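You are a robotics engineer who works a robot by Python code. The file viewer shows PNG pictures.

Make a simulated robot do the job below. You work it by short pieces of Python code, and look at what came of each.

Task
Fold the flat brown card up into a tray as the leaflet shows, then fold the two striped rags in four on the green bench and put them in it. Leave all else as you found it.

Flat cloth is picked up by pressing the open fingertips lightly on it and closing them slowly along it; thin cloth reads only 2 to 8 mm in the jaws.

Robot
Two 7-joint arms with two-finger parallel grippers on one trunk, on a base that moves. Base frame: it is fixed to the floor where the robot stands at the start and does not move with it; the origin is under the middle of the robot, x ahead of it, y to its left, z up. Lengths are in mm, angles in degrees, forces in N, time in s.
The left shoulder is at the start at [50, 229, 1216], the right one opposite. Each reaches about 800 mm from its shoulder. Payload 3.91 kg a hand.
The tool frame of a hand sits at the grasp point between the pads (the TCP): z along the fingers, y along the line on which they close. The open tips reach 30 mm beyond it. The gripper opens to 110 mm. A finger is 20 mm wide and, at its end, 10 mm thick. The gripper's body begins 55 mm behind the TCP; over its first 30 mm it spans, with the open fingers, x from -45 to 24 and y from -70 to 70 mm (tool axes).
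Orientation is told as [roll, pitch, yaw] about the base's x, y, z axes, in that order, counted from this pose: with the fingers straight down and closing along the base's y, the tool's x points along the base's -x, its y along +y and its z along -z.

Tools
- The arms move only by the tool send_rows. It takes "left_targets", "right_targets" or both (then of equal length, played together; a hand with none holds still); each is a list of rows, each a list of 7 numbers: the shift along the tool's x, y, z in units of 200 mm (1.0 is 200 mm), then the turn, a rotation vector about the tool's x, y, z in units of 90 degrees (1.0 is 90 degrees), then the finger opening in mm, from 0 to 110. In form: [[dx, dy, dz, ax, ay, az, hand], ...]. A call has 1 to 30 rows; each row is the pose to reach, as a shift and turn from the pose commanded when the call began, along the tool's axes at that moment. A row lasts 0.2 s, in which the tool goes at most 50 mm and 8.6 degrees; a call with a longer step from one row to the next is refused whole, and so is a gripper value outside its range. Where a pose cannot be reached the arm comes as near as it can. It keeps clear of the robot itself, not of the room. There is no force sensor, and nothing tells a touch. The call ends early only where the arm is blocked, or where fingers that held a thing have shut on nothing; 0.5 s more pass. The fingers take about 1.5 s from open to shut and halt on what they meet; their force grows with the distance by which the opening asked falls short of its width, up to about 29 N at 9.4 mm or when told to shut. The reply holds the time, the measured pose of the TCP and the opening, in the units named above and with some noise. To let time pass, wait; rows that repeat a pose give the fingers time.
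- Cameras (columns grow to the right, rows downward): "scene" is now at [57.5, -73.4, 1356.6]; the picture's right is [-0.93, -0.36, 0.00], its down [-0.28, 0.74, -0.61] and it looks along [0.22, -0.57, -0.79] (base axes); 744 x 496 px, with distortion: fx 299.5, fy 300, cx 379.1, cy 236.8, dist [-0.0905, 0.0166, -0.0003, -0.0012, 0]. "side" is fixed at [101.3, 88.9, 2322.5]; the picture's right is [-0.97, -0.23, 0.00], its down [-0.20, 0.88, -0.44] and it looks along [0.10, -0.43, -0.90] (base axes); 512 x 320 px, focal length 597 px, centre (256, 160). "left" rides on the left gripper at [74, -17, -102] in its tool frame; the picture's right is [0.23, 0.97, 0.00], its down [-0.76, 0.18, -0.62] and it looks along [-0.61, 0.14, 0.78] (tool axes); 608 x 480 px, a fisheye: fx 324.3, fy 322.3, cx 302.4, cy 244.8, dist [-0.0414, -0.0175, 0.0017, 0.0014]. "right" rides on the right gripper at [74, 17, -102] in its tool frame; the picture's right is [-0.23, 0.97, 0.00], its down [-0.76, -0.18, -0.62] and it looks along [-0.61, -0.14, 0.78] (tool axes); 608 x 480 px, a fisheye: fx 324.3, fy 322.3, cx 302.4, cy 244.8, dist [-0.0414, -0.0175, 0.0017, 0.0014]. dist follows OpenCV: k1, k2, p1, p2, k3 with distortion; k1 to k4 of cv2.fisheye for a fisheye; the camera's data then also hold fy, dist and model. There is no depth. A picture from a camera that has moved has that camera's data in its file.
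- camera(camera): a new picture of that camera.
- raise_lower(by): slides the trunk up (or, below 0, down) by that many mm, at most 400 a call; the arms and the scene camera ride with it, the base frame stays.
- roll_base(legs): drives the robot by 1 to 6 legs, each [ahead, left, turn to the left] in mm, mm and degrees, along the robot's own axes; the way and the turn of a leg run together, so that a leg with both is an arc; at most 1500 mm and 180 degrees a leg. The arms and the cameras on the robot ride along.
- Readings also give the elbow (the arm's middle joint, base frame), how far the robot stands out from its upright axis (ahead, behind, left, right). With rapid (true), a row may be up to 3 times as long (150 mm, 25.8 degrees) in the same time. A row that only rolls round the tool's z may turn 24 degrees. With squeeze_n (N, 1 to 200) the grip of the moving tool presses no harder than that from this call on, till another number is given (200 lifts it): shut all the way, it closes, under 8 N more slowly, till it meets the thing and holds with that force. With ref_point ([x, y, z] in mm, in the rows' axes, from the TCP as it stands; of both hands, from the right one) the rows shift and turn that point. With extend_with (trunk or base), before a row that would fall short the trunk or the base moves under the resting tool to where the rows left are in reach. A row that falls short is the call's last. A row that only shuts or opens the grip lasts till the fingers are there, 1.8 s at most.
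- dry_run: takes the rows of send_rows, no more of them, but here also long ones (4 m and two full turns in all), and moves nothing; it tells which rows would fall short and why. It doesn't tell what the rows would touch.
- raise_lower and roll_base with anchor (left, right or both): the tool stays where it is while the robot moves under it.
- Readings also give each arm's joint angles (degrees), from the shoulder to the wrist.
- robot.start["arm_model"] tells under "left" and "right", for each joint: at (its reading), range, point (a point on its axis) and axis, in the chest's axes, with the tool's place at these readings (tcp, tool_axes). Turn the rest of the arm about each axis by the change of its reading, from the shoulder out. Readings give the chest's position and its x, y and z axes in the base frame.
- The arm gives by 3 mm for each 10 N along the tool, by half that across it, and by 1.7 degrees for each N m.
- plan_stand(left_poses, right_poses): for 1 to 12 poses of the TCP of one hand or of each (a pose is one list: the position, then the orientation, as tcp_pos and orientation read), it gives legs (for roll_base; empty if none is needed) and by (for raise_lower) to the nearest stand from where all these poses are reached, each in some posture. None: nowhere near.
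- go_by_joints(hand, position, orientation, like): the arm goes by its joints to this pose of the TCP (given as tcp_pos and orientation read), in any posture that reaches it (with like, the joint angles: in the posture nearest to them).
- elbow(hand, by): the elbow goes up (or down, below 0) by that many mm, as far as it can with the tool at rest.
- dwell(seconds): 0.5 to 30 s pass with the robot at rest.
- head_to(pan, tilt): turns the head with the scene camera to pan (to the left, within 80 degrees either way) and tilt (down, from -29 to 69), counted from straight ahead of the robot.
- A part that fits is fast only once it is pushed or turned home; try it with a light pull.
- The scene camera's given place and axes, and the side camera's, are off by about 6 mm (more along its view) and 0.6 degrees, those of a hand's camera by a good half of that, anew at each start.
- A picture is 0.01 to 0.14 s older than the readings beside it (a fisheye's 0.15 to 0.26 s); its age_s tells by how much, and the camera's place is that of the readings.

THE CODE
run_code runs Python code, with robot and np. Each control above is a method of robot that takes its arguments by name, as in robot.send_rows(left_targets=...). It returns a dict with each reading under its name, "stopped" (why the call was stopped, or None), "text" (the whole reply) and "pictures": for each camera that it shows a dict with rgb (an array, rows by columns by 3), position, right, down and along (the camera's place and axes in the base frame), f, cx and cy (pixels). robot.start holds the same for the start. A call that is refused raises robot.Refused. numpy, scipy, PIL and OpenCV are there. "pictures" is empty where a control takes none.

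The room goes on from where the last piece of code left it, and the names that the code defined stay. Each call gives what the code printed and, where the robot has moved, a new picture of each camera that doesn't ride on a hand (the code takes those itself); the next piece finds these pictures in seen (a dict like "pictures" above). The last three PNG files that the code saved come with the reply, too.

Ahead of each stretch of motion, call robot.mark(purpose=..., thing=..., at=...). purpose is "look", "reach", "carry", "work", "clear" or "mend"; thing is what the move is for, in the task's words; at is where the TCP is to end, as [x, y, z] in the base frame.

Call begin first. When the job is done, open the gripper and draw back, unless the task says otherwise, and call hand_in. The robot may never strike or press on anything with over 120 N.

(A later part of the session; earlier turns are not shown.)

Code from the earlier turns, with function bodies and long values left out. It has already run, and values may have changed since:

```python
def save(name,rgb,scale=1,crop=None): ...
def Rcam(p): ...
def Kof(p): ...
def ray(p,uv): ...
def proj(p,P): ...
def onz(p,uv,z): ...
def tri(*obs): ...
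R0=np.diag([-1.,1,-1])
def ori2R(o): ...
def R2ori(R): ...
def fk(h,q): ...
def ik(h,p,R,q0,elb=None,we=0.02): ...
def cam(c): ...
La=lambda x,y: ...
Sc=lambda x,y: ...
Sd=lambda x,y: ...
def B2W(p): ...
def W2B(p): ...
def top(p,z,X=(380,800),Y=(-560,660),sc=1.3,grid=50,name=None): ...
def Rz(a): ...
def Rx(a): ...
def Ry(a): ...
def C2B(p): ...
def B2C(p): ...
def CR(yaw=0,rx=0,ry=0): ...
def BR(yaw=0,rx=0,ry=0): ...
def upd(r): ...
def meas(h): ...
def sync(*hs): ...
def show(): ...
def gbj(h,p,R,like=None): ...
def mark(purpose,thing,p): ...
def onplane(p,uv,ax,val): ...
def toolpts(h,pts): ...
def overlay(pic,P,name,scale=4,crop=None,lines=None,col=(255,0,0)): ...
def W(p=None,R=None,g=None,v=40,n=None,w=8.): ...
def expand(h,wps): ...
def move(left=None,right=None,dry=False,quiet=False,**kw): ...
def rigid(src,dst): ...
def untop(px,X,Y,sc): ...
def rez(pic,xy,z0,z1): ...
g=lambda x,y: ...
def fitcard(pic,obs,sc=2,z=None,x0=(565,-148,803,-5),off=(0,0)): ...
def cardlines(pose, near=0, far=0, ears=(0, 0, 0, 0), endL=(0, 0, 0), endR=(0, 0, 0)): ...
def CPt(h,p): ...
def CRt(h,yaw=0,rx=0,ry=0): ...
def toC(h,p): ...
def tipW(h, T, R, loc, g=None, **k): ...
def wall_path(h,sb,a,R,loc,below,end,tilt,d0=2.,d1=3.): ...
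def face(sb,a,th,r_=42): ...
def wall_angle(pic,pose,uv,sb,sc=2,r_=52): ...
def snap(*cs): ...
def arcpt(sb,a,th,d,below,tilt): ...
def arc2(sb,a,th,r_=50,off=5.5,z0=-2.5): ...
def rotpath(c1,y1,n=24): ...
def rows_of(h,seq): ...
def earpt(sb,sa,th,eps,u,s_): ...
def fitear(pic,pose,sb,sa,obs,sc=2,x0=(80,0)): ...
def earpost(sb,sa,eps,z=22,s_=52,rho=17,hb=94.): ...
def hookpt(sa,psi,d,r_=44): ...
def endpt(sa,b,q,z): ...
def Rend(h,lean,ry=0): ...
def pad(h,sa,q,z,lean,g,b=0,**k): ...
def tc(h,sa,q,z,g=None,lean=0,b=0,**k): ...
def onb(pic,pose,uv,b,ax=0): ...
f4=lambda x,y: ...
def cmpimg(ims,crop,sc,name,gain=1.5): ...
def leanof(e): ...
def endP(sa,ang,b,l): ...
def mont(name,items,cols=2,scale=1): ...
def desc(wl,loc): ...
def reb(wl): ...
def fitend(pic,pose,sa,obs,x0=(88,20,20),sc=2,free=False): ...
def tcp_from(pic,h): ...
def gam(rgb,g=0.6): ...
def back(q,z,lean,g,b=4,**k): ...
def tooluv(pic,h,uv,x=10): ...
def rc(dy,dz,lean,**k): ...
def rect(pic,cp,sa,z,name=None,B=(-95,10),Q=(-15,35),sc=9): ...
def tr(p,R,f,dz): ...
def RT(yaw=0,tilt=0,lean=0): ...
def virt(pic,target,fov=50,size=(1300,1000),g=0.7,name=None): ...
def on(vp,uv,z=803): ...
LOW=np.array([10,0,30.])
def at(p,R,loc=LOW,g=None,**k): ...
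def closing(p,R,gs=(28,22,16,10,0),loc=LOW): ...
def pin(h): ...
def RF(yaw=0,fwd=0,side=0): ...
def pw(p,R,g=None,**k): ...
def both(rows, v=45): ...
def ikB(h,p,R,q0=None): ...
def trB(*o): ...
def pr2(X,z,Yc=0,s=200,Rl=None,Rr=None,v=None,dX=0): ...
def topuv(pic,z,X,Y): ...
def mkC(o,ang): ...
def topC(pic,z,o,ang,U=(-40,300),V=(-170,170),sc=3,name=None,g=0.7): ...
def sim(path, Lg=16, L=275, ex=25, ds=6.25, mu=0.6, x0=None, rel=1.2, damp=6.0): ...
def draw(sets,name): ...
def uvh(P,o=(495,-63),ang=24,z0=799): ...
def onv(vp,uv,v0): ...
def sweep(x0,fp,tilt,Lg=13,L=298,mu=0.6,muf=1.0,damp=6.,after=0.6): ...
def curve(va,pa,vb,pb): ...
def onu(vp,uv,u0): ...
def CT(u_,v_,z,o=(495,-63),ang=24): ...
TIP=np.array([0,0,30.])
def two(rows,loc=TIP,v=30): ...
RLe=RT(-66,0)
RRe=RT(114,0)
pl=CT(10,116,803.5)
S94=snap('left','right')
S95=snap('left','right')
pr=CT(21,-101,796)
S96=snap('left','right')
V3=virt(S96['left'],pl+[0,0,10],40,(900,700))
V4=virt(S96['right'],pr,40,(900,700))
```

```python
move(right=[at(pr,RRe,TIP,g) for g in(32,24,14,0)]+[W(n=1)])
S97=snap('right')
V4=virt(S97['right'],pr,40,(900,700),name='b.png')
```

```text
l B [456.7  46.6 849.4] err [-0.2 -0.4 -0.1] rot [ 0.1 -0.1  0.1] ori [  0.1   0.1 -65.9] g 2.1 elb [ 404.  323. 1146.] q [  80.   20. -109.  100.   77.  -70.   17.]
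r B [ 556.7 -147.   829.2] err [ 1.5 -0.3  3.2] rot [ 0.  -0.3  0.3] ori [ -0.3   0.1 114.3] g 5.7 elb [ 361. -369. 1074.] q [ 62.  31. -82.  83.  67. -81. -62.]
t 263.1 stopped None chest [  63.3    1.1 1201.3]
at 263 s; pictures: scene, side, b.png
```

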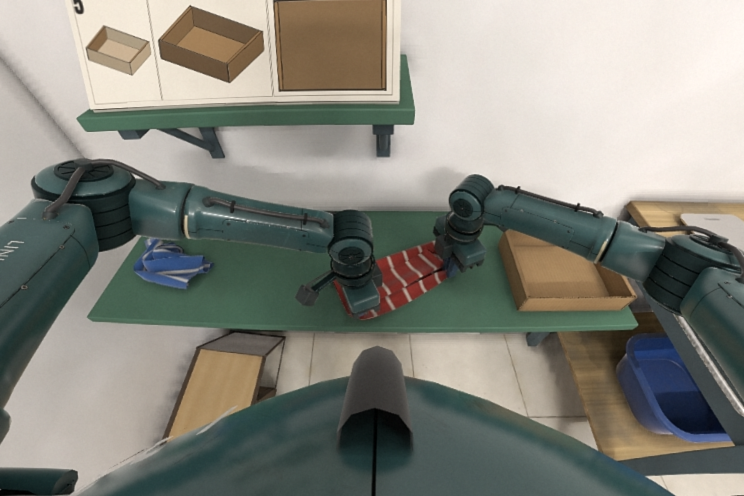

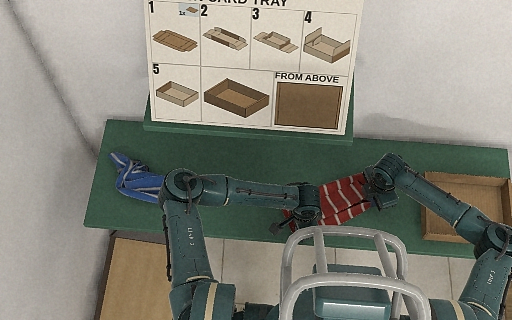

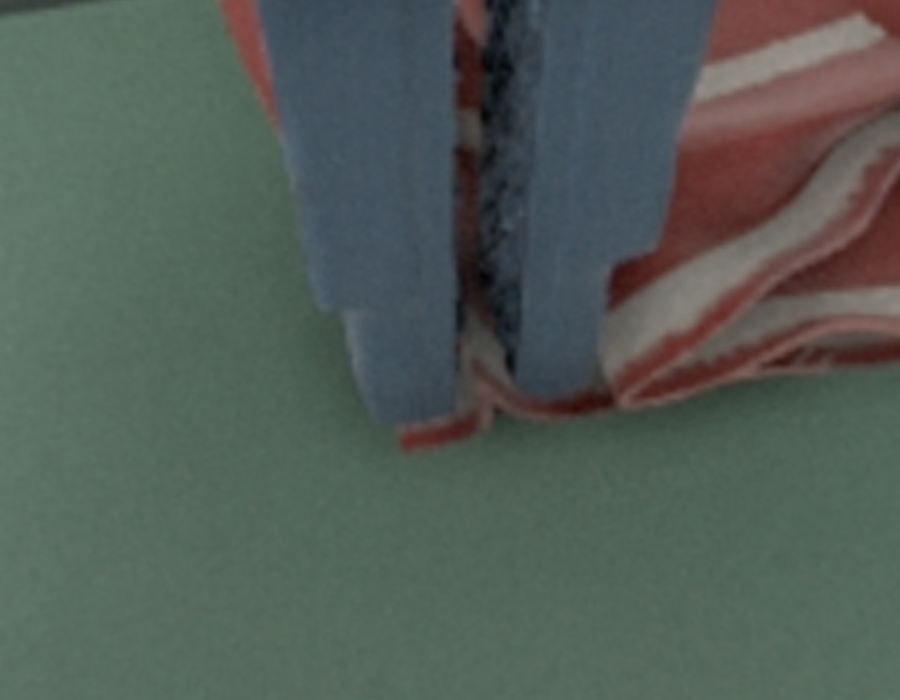

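```python
def P2(X,z,Yc=-20,s=214,ang=0,fwd=0,side=0,v=None):
    a=np.radians(ang); d=np.array([-np.sin(a),np.cos(a),0])*s/2; c=np.array([X,Yc,z],float)
    o=(c+d+[0,0,3.5],Rz(ang)@RF(-90,fwd,-side),c-d-[0,0,3.5],Rz(ang)@RF(90,fwd,side)); return o+((v,) if v else ())
print(np.linalg.norm((meas('left')[0]-meas('right')[0])[:2]),(meas('left')[0]+meas('right')[0])/2)
rows=[P2(505,835,-50,215,26,0,0,15),P2(490,910,-44,214,20,6,3,30),P2(455,1000,-32,214,10,14,6,40),P2(405,1090,-20,214,0,18,8,40)]
m=two(rows)
move(**m,dry=True)
for h,i in(('left',0),('right',2)):
    q,e,pts=ikB(h,rows[-1][i]-rows[-1][i+1]@TIP,rows[-1][i+1]); print(q.round(),round(e,3),pts[3].round(),pts[5].round())
```

```text
217.94109295862495 [506.7 -50.2 839.3]
12 rows; every row is in reach
[109.  40. -85. 135.  94. -85.   4.] 0.0 [ 346.  418. 1284.] [ 338.  118. 1301.]
[  86.   47.  -62.  139.   89. -101.   -2.] 0.001 [ 340. -441. 1194.] [ 338. -158. 1294.]
at 263 s; pictures: scene, side
```

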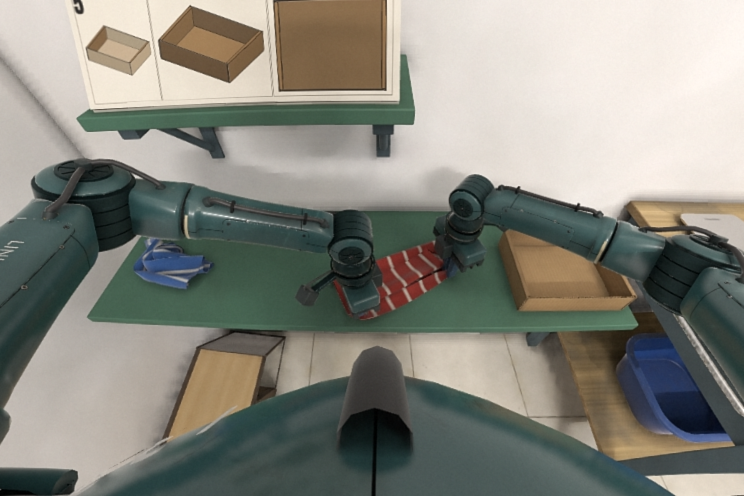

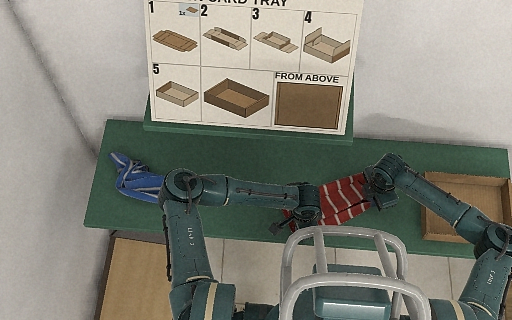

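```python
rows=[P2(505,835,-50,215,26,0,0,15),P2(490,910,-44,214,20,5,3,30),P2(455,1000,-32,214,10,10,5,40),P2(408,1092,-20,214,0,12,6,40)]
m=two(rows)
mark('carry','red striped rag',rows[-1][0]-rows[-1][1]@TIP)
move(left=m['left']+[W(n=3)],right=m['right']+[W(n=3)])
S98=snap('left','right','scene','side')
virt(S98['scene'],(410,-20,960),60,(1000,900),name='a.png')
mont('b.png',[gam(S98['left']['rgb'],.7),gam(S98['right']['rgb'],.7)],2,1.4)
```

```text
l B [ 401.4   89.9 1124.8] err [-0.4 -0.3  0.1] rot [ 0.1  0.1 -0.3] ori [ 12.   -5.8 -91.5] g 2.1 elb [ 348.  410. 1295.] q [111.  39. -88. 129. 101. -86.   0.]
r B [ 401.9 -131.1 1118.1] err [ 0.1 -0.9  0.4] rot [-0.3  0.1 -0. ] ori [-12.   -5.6  91.2] g 2.3 elb [ 348. -434. 1207.] q [  89.   45.  -66.  133.   94. -102.   -3.]
t 266.2 stopped None chest [  63.6    0.7 1202.1]
at 266 s; pictures: scene, side, a.png, b.png
```

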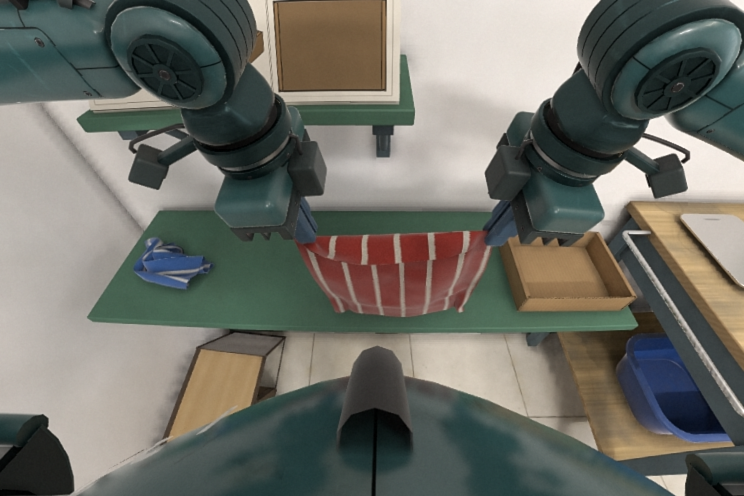

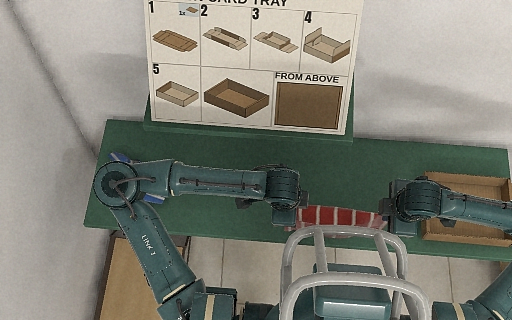

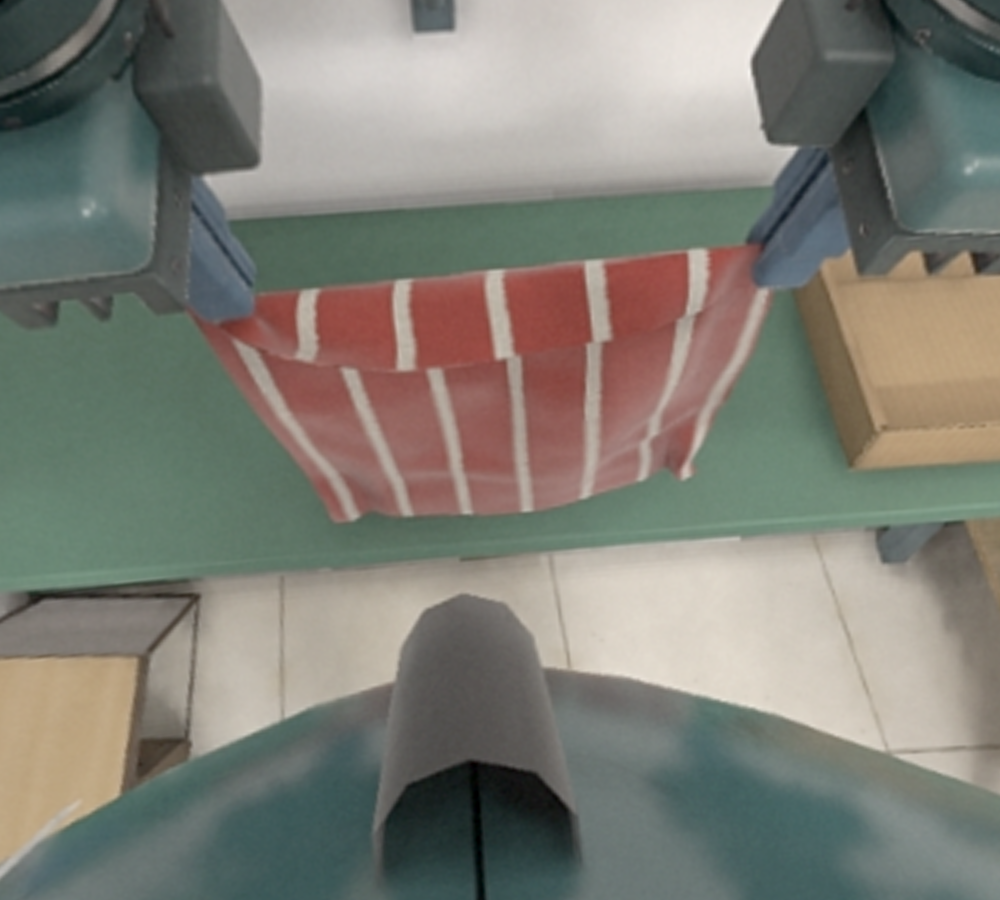

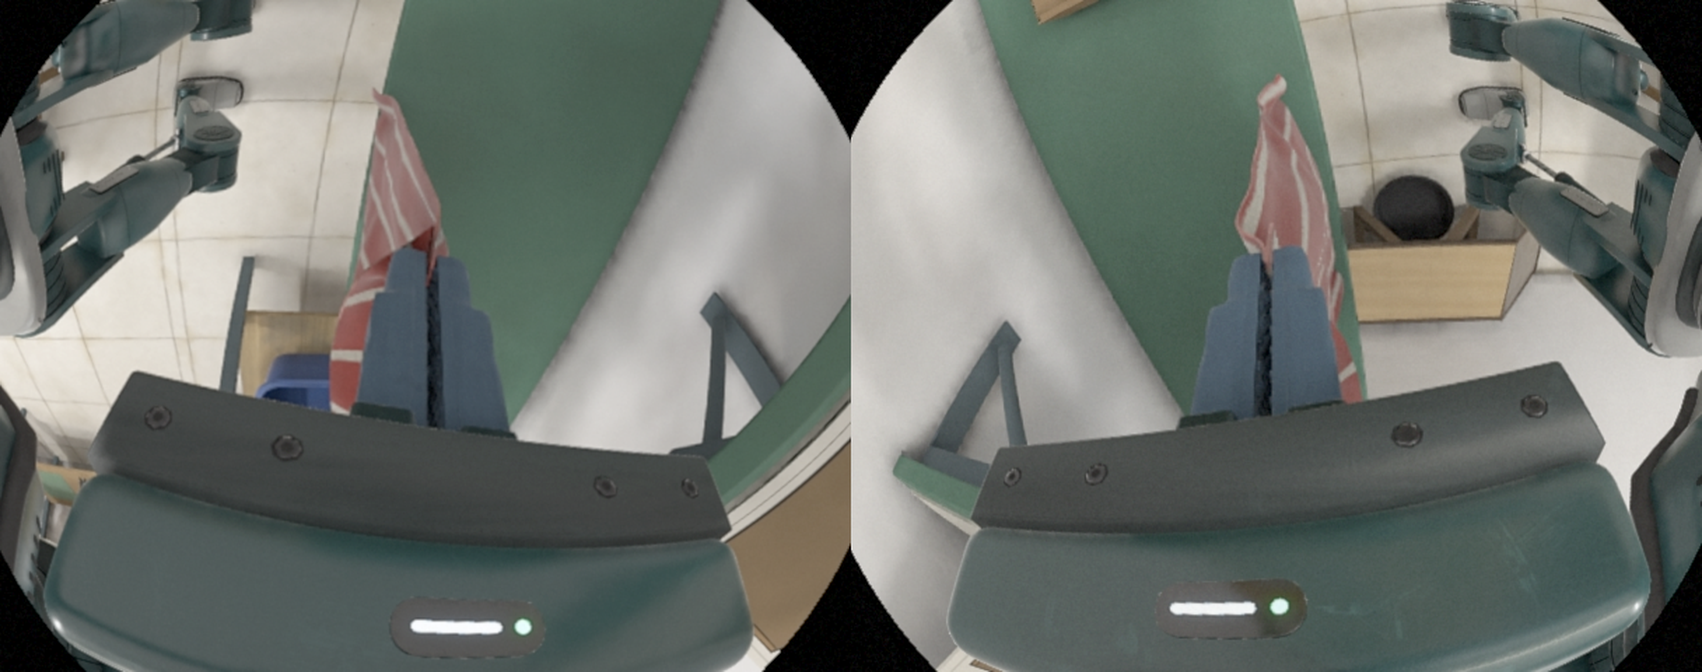

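```python
def P3(X,h,Yc=-20,s=214,fwd=0,side=0,v=None,dX=0,dz=0):
    o=(np.array([X+dX/2,Yc+s/2,806+h+dz/2]),RF(-90,fwd,-side),np.array([X-dX/2,Yc-s/2,799+h-dz/2]),RF(90,fwd,side)); return o+((v,) if v else ())
rows=[P3(382,270,fwd=8,side=5,v=25,dz=6),P3(372,180,fwd=6,side=4,v=35,dz=10),P3(376,90,fwd=6,side=2,v=35,dz=10),P3(405,42,fwd=8,v=30,dX=6,dz=6),P3(460,26,fwd=12,v=30,dX=12),P3(600,22,fwd=22,v=32,dX=12),P3(696,22,fwd=28,v=28,dX=12)]
m=two(rows); move(**m,dry=True)
mark('carry','red striped rag, laid flat',rows[-1][0]-rows[-1][1]@TIP)
move(left=m['left']+[W(n=2)],right=m['right']+[W(n=2)])
S99=snap('left','right','scene','side')
mont('a.png',[topC(S99[c],803,(0,0),0,(400,760),(-190,150),2.4) for c in('scene','side')],2)
mont('b.png',[gam(S99['left']['rgb'],.7),gam(S99['right']['rgb'],.7)],2,1.4)
```

```text
21 rows; every row is in reach
l B [687.5  85.8 854.1] err [-0.4 -1.2 -0.4] rot [0.2 0.  0.1] ori [ 28.    0.2 -89.9] g 2.1 elb [ 413.  287. 1146.] q [  81.   14. -111.   64.   63.  -51.  -23.]
r B [ 675.9 -127.7  847.1] err [-0.  -0.7 -0.4] rot [-0.   0.2  0.2] ori [-27.8   0.   90.2] g 2.3 elb [ 384. -336. 1091.] q [ 68.  24. -88.  72.  48. -60. -31.]
t 273.7 stopped None chest [  63.7    0.6 1200.8]
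at 274 s; pictures: scene, side, a.png, b.png
```

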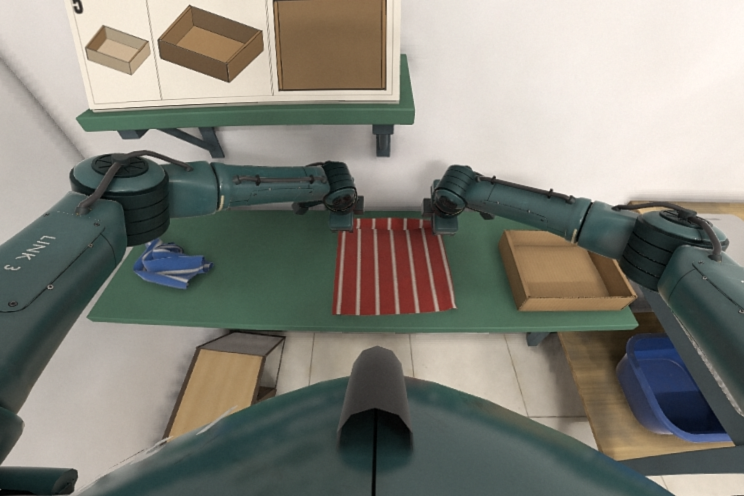

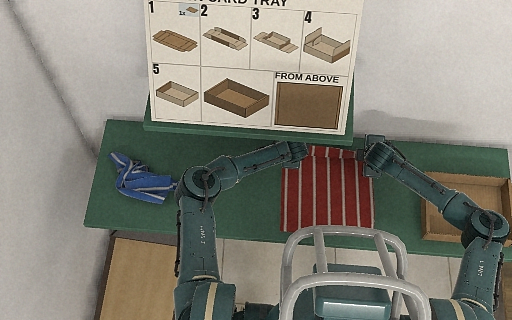

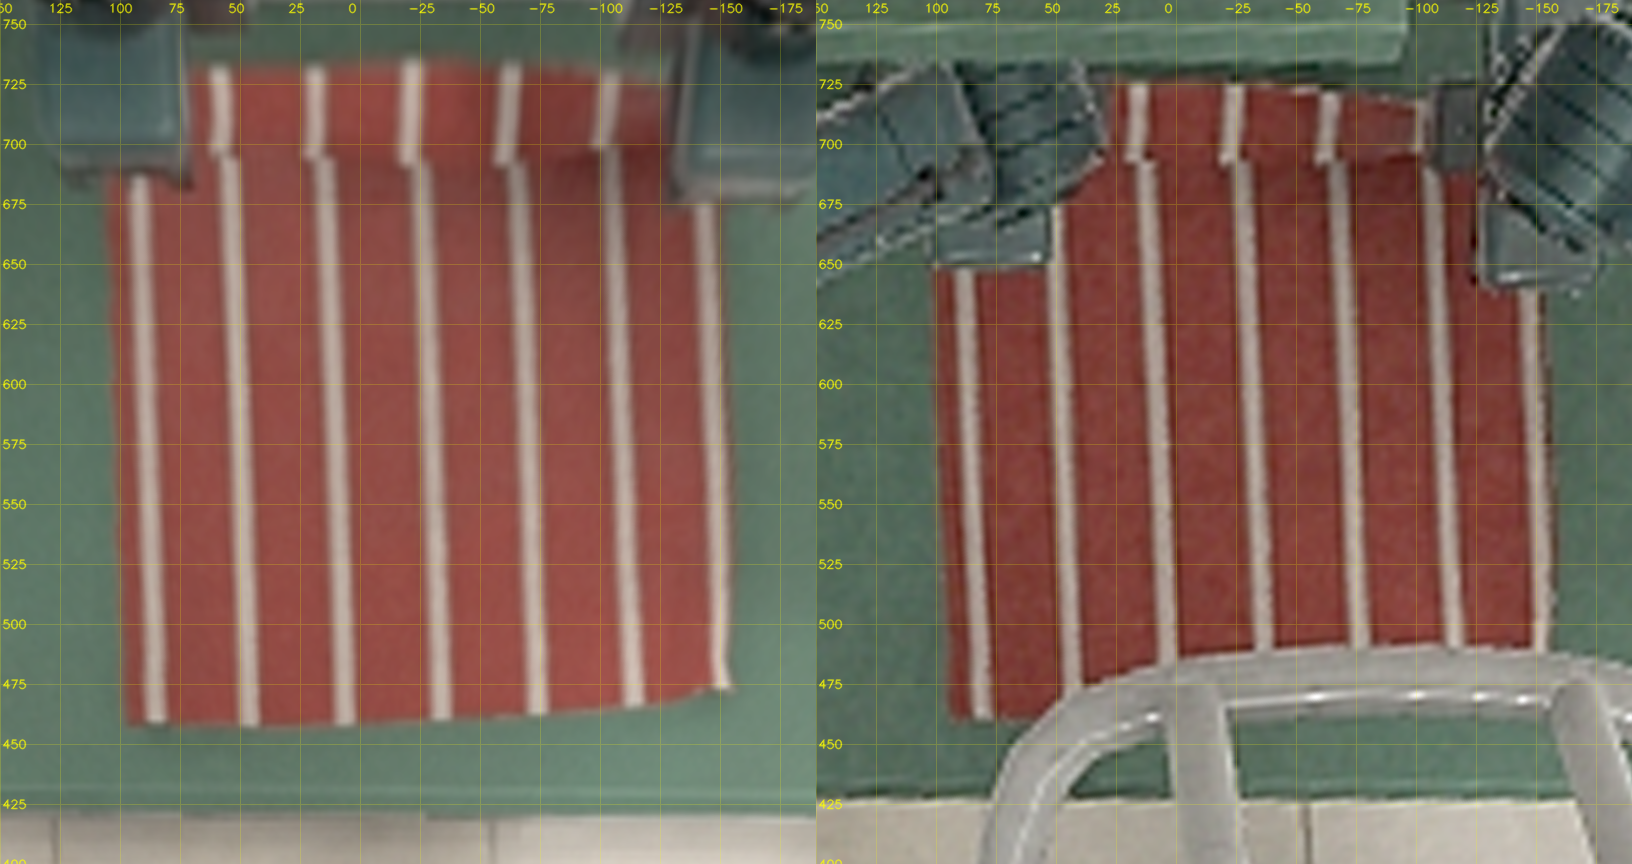

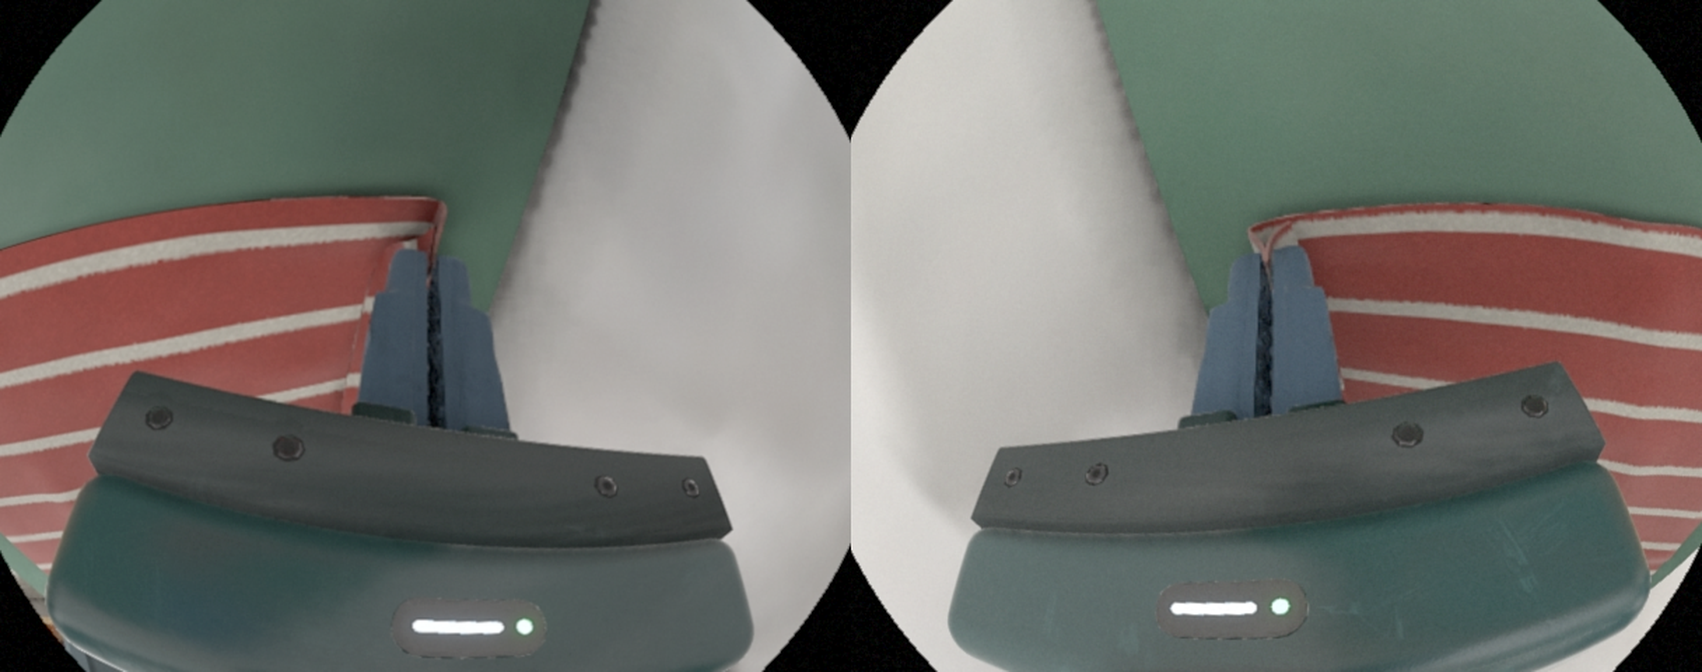

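```python
def P4(l,r,fwd,v=None):
    o=(np.array([l[0],l[1],806.+l[2]]),RF(-90,fwd,0),np.array([r[0],r[1],799.+r[2]]),RF(90,fwd,0)); return o+((v,) if v else ())
rows=[P4((680,86,62),(672,-128,56),32,25),P4((642,84,98),(642,-130,86),36,25),P4((602,82,111),(610,-132,97),35,22),P4((560,80,100),(573,-134,87),26,22)]
m=two(rows)
mark('work','red striped rag, first fold',np.array([487,77,840.]))
move(left=m['left']+[W(n=1)],right=m['right']+[W(n=1)])
S100=snap('left','right','scene','side')
mont('a.png',[topC(S100[c],803,(0,0),0,(400,760),(-190,150),2.4) for c in('scene','side')],2)
Vl=virt(S100['left'],(580,80,840),80,(900,700)); Vr=virt(S100['right'],(590,-130,835),80,(900,700)); mont('b.png',[Vl['rgb'],Vr['rgb']],2)
```

```text
l B [546.3  79.2 932.5] err [-0.6 -0.8 -0.5] rot [ 0.1  0.2 -0.1] ori [ 25.8   0.1 -90.1] g 2.1 elb [ 397.  354. 1204.] q [  92.   27. -111.  107.   58.  -69.    0.]
r B [ 559.6 -134.8  912.4] err [-0.3 -0.8 -0.6] rot [0.1 0.1 0.2] ori [-25.9  -0.1  90.2] g 2.3 elb [ 354. -408. 1117.] q [ 70.  39. -88. 108.  48. -76. -17.]
t 276.2 stopped None chest [  63.6    0.5 1201.1]
at 276 s; pictures: scene, side, a.png, b.png
```

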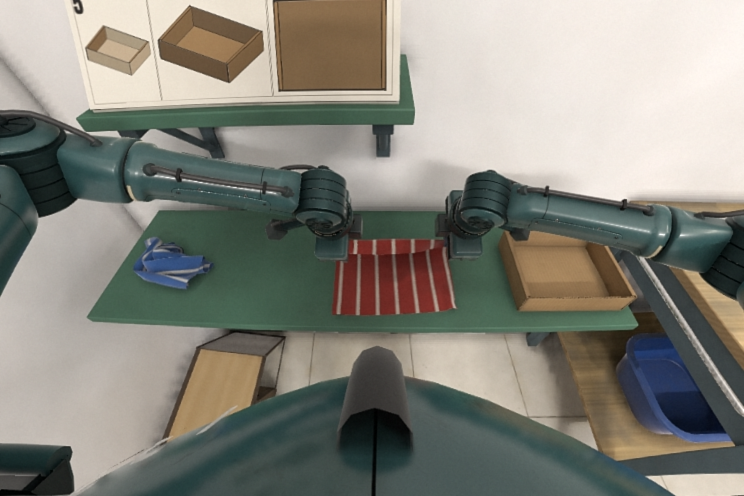

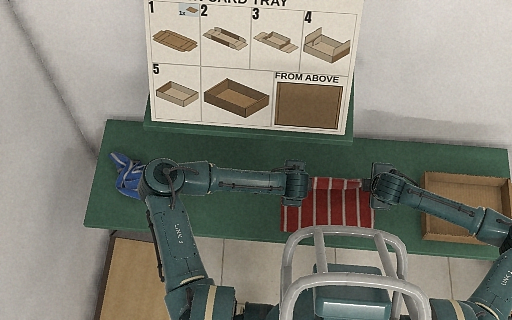

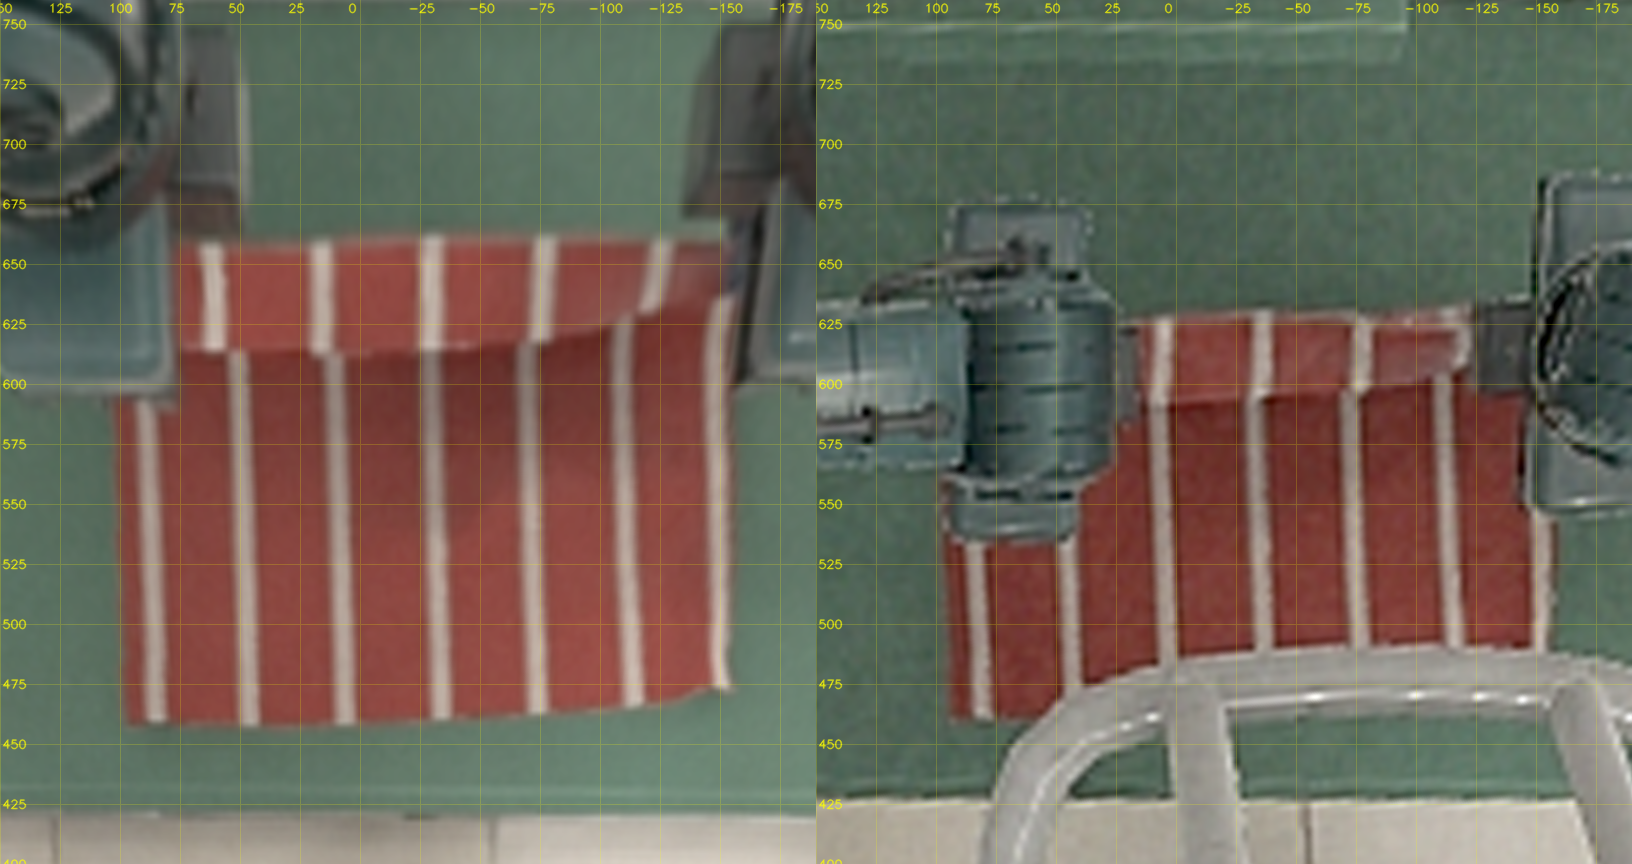

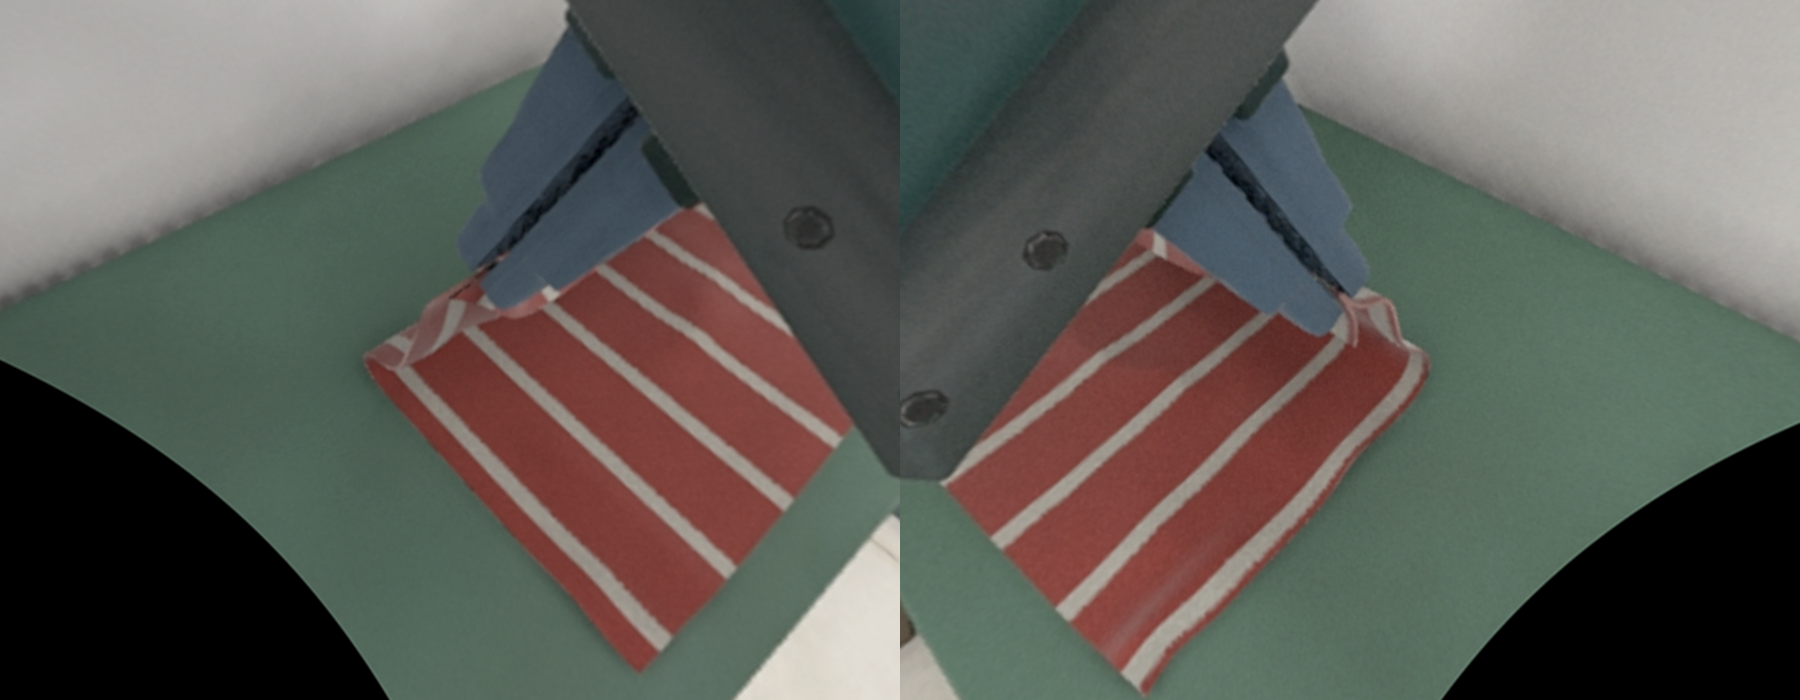

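```python
print('L fold',on(Vl,(363,357),812),'L corner',on(Vl,(641,671),805),'R fold',on(Vr,(1430-900,365),802),'R corner',on(Vr,(1146-900,695),796))
mont('a.png',[topC(S100['left'],805,(0,0),0,(420,660),(0,150),4),topC(S100['right'],796,(0,0),0,(420,660),(-200,-50),4)],2)
```

```text
L fold [615.9 102.5 812. ] L corner [454.8  94.2 805. ] R fold [ 625.5 -145.8  802. ] R corner [ 468.3 -151.5  796. ]
at 276 s; pictures: a.png
```

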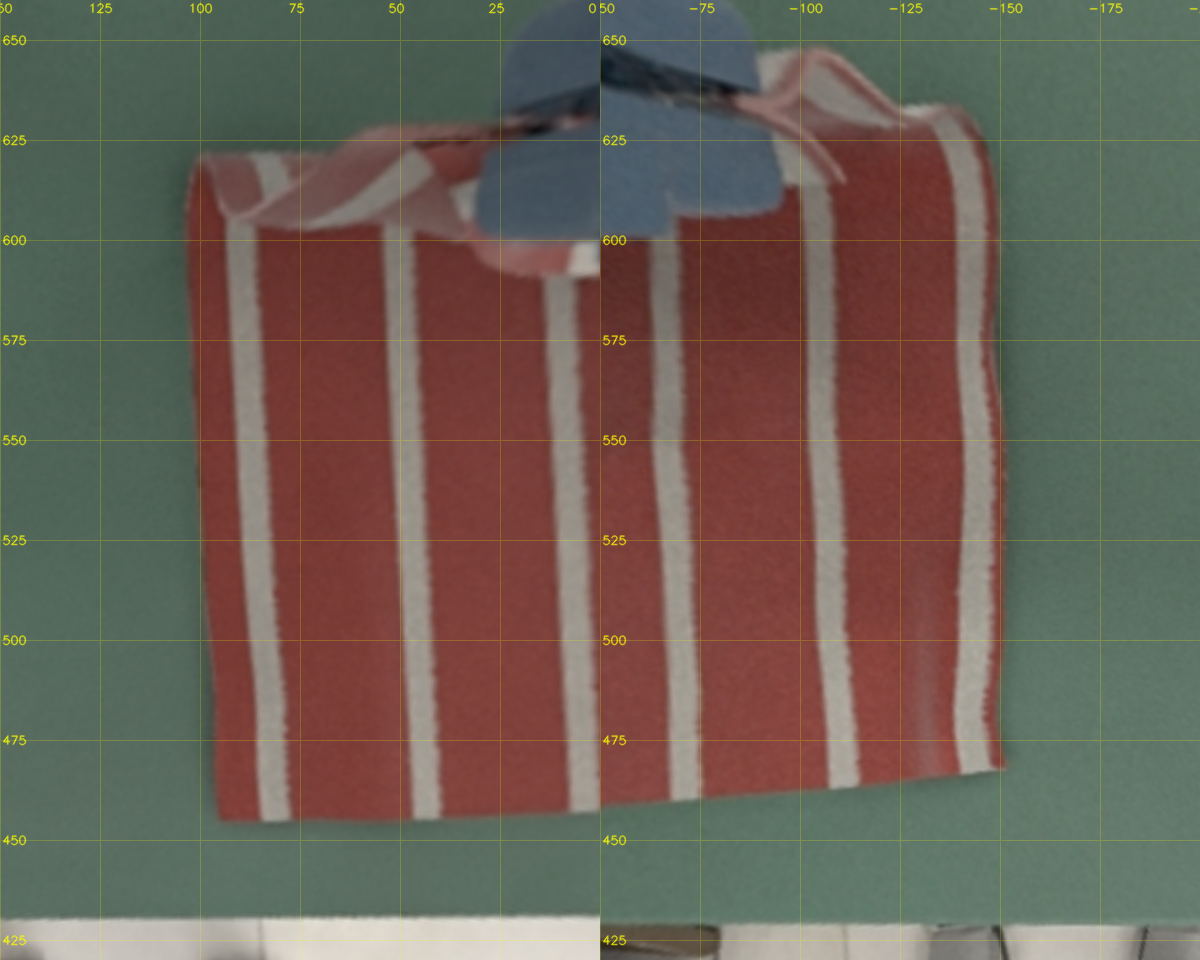

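```python
rows=[P4((520,79,68),(540,-136,58),14,22),P4((491,79,33),(515,-137,29),3,18),P4((482,79,15),(506,-137,15),-3,12),P4((485,79,2),(509,-137,2),0,7)]
m=two(rows)
mark('work','red striped rag, first fold',rows[-1][0]-rows[-1][1]@TIP)
move(left=m['left']+[W(n=1)],right=m['right']+[W(n=1)])
S101=snap('left','right','scene','side')
mont('a.png',[topC(S101[c],803,(0,0),0,(400,660),(-190,150),2.4) for c in('scene','side')],2)
Vl=virt(S101['left'],(500,80,810),70,(900,700)); Vr=virt(S101['right'],(510,-137,805),70,(900,700)); mont('b.png',[Vl['rgb'],Vr['rgb']],2)
```

```text
l B [484.8  78.1 839. ] err [-0.2 -0.9  1. ] rot [-0.2  0.  -0.1] ori [  0.   -0.2 -90.1] g 2.1 elb [ 398.  340. 1152.] q [  82.   24. -111.   96.   79.  -66.  -14.]
r B [ 508.8 -137.7  831.3] err [-0.2 -0.7  0.3] rot [0.2 0.1 0.2] ori [ 0.1 -0.2 90.2] g 2.3 elb [ 355. -389. 1087.] q [ 64.  35. -88.  95.  68. -79. -28.]
t 278.9 stopped None chest [  63.5    0.6 1201.5]
at 279 s; pictures: scene, side, a.png, b.png
```

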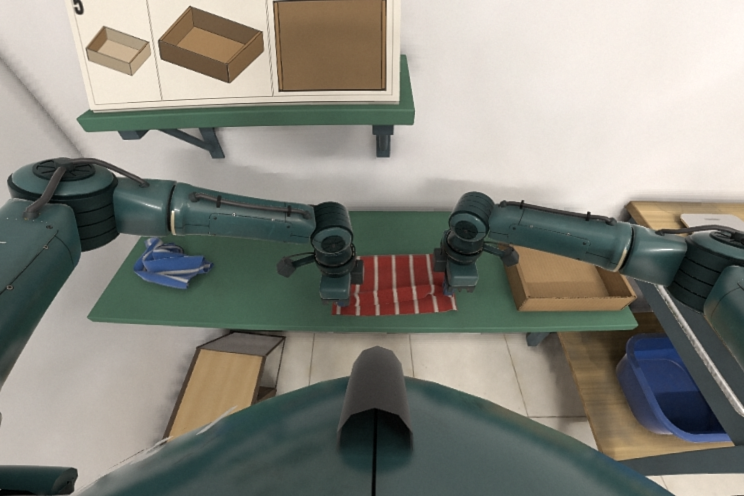

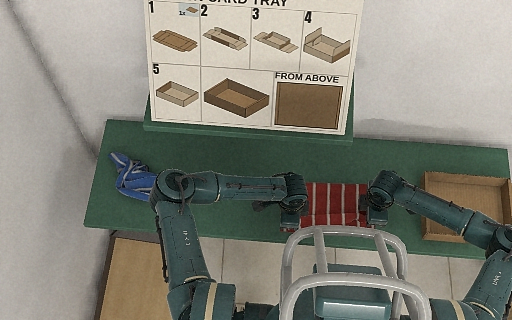

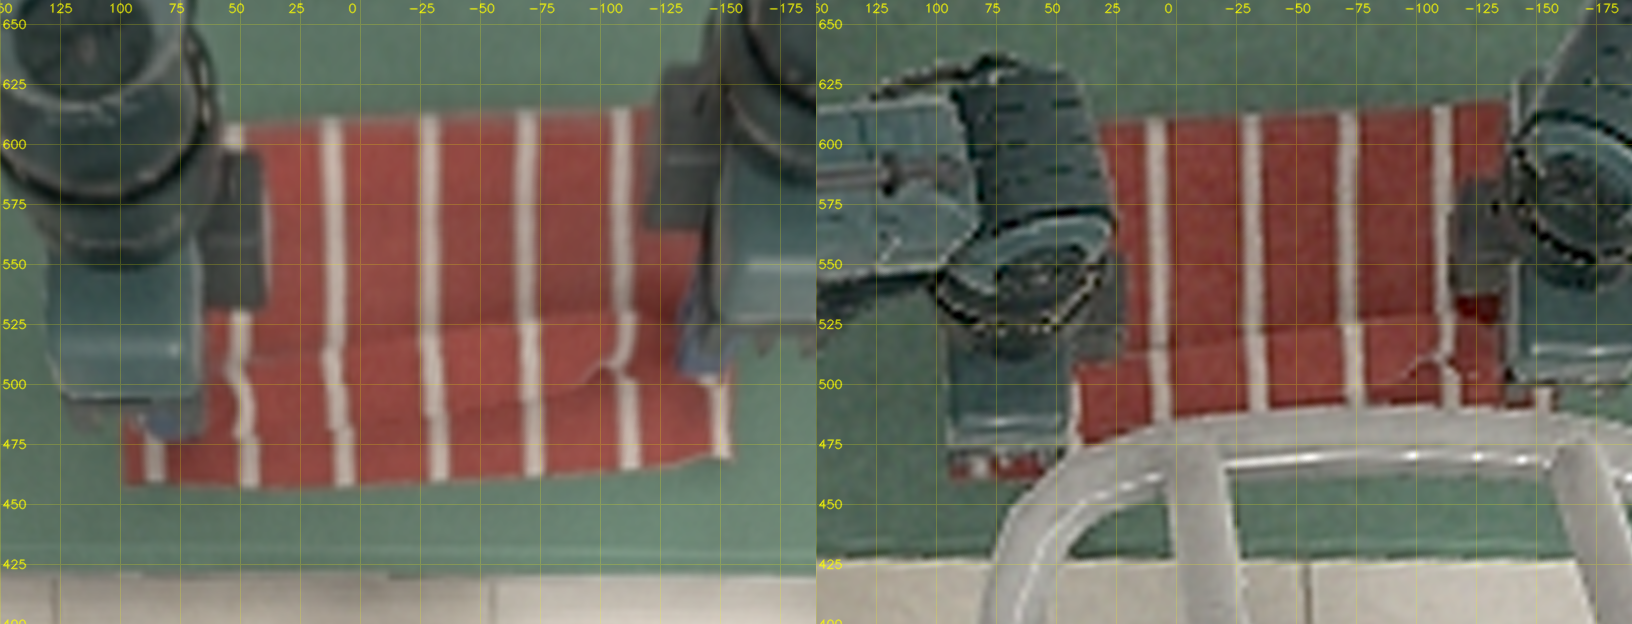

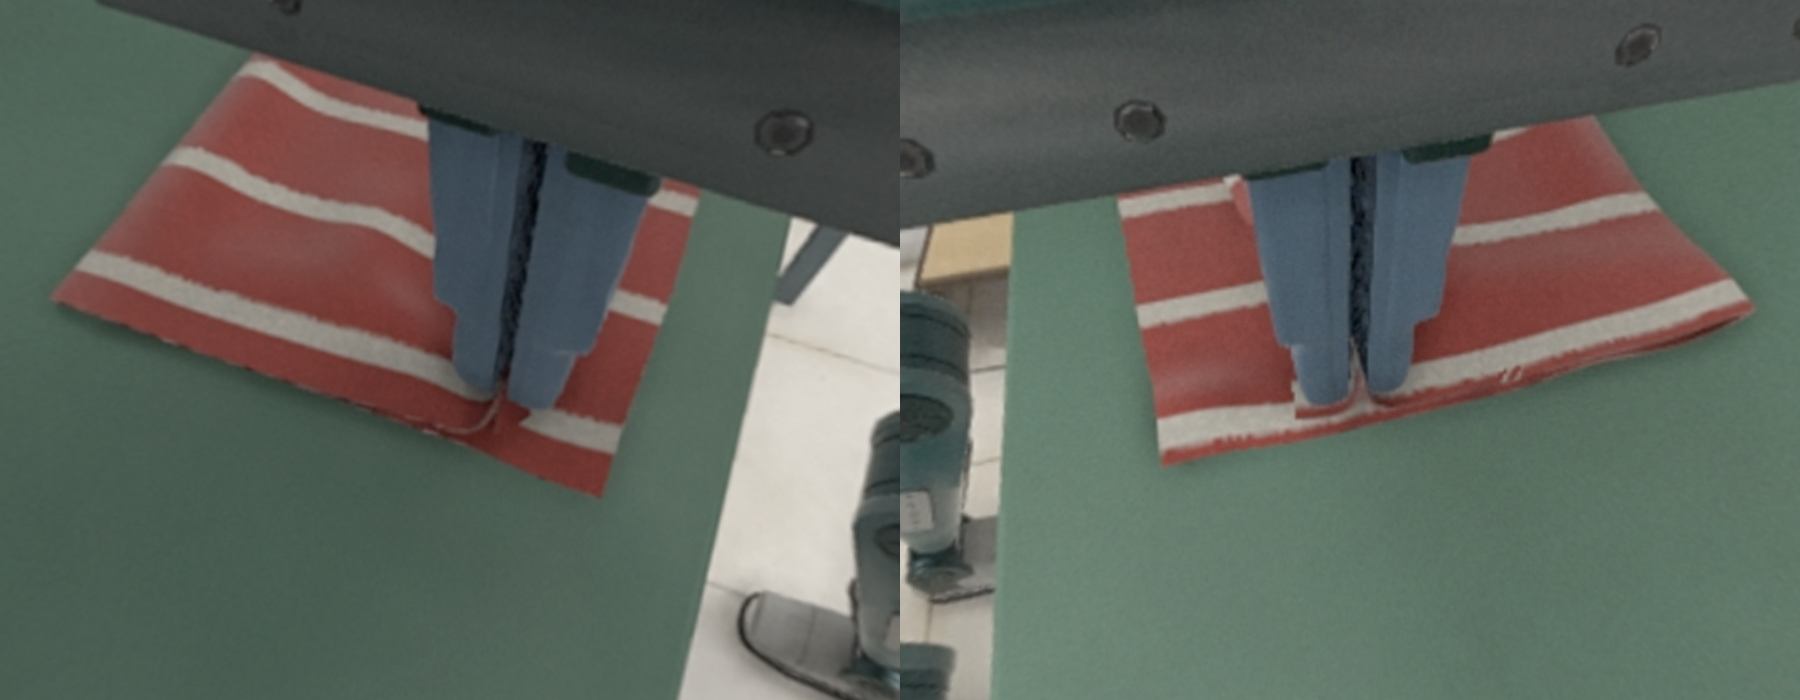

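```python
def RS(yaw,fwd,lean): return Rx(lean)@Ry(-fwd)@Rz(yaw)@R0   # lean>0: fingers toward +Y
LOWB=np.array([-10,0,30.])
def sec(Y,h,lean,Xf=580,Xn=490,ff=17,fn=41):
    Rl=RS(180,ff,lean); Rr=RS(0,fn,lean)
    return (np.array([Xf,Y,805+h])-Rl@LOWB,Rl,np.array([Xn,Y-3,799+h])-Rr@LOW,Rr)
ql=qr=None
for Y,h,lean in((-132,0,0),(-105,55,-12),(-30,95,-25),(30,75,-28),(70,5,-28)):
    s=sec(Y,h,lean); ql,el,pl_=ikB('left',s[0],s[1],ql); qr,er,pr_=ikB('right',s[2],s[3],qr)
    print(Y,h,'L',ql.round(),round(el,2),pl_[3].round(),pl_[5].round(),'| R',qr.round(),round(er,2),pr_[3].round(),pr_[5].round())
```

```text
-132 0 L [  77.  -19. -114.   45.   78.  -61. -107.] 0.0 [ 391.  112. 1131.] [ 525. -132. 1018.] | R [ 22.  38. -63. 119.  -1. -77.  69.] 0.0 [ 221. -405.  970.] [ 353. -135.  972.]
-105 55 L [  85.   -2. -109.   70.   76.  -55.  -99.] 0.0 [ 420.  203. 1167.] [ 525.  -61. 1069.] | R [  31.   27.  -67.  121.   -3. -100.   61.] 0.0 [ 268. -354.  962.] [ 353.  -72. 1023.]
-30 95 L [  87.   21. -105.   90.   76.  -45. -100.] 0.0 [ 408.  323. 1179.] [ 525.   60. 1093.] | R [  23.   -1.  -58.  108.  -30. -112.   34.] 0.0 [ 243. -207.  919.] [ 353.   40. 1050.]
30 75 L [  84.   31. -106.   94.   77.  -39. -108.] 0.0 [ 384.  377. 1167.] [ 525.  130. 1068.] | R [  24.  -10.  -63.   93.  -33. -110.   39.] 0.0 [ 247. -156.  930.] [ 353.  108. 1026.]
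70 5 L [  77.   34. -109.   89.   76.  -31. -115.] 0.0 [ 371.  389. 1135.] [525. 170. 998.] | R [  23.  -15.  -65.   75.  -34. -100.   49.] 0.0 [ 235. -127.  933.] [353. 148. 956.]
at 279 s; pictures: none, as the robot has not moved
```

```python
Rl0=RF(-90,0,0); Rr0=RF(90,0,0)
mark('clear','red striped rag',np.array([474,79,870.]))
move(left=[at([479,79,807.6],Rl0,TIP,13,n=1),at([473,79,807.6],Rl0,TIP,25,n=1),W(n=1),at([472,79,822],Rl0,TIP,28,n=1)],
     right=[at([502,-137,800.2],Rr0,TIP,16,n=1),at([495,-137,800.2],Rr0,TIP,30,n=1),W(n=1),at([494,-137,815],Rr0,TIP,33,n=1)],quiet=True)
def sec(Y,h,lean,Xf=576,Xn=490,ff=16,fn=37,dY=-2):
    Rl=RS(180,ff,lean); Rr=RS(0,fn,lean)
    return (np.array([Xf,Y,805+h])-Rl@LOWB,Rl,np.array([Xn,Y+dY,799+h])-Rr@LOW,Rr)
s=sec(-131,30,0)
L_=[at([500,60,850],RF(-112,5,0),TIP,36,n=3),at([560,-30,850],RF(-160,13,0),TIP,38,n=7),W(s[0],s[1],38,n=4),W(n=1)]
R_=[at([494,-137,832],RF(72,7,0),TIP,38,n=3),W(s[2],s[3],38,n=11),W(n=1)]
r=move(left=L_,right=R_,dry=True)
```

```text
15 rows; every row is in reach
at 280 s; pictures: scene, side
```

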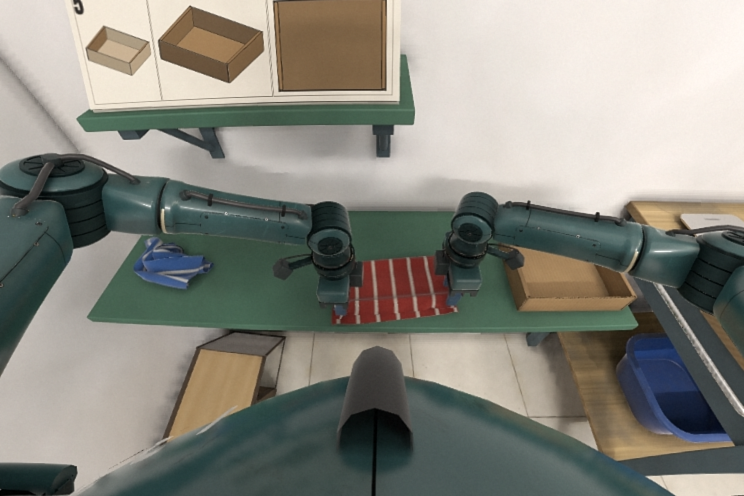

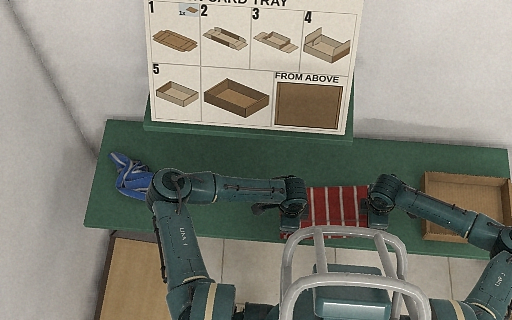

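```python
S102=snap('left','right','scene','side'); show()
mont('a.png',[topC(S102[c],803,(0,0),0,(400,660),(-190,150),2.4) for c in('scene','side')],2)
Vl=virt(S102['left'],(490,80,810),70,(900,700)); Vr=virt(S102['right'],(510,-137,805),70,(900,700)); mont('b.png',[Vl['rgb'],Vr['rgb']],2)
```

```text
l B [471.5  78.6 851.7] err [-0.5 -0.4 -0.3] rot [ 0.1 -0.  -0.1] ori [  0.    0.1 -90.1] g 28.1 elb [ 397.  346. 1158.] q [  83.   25. -111.  100.   78.  -68.  -11.]
r B [ 493.8 -138.   844.2] err [-0.2 -1.  -0.8] rot [-0.3 -0.1  0.1] ori [-0.1  0.3 90.1] g 33.3 elb [ 351. -396. 1091.] q [ 65.  37. -88. 100.  67. -81. -25.]
t 280.2 stopped None chest [  63.8    0.7 1201.3]
at 280 s; pictures: a.png, b.png
```

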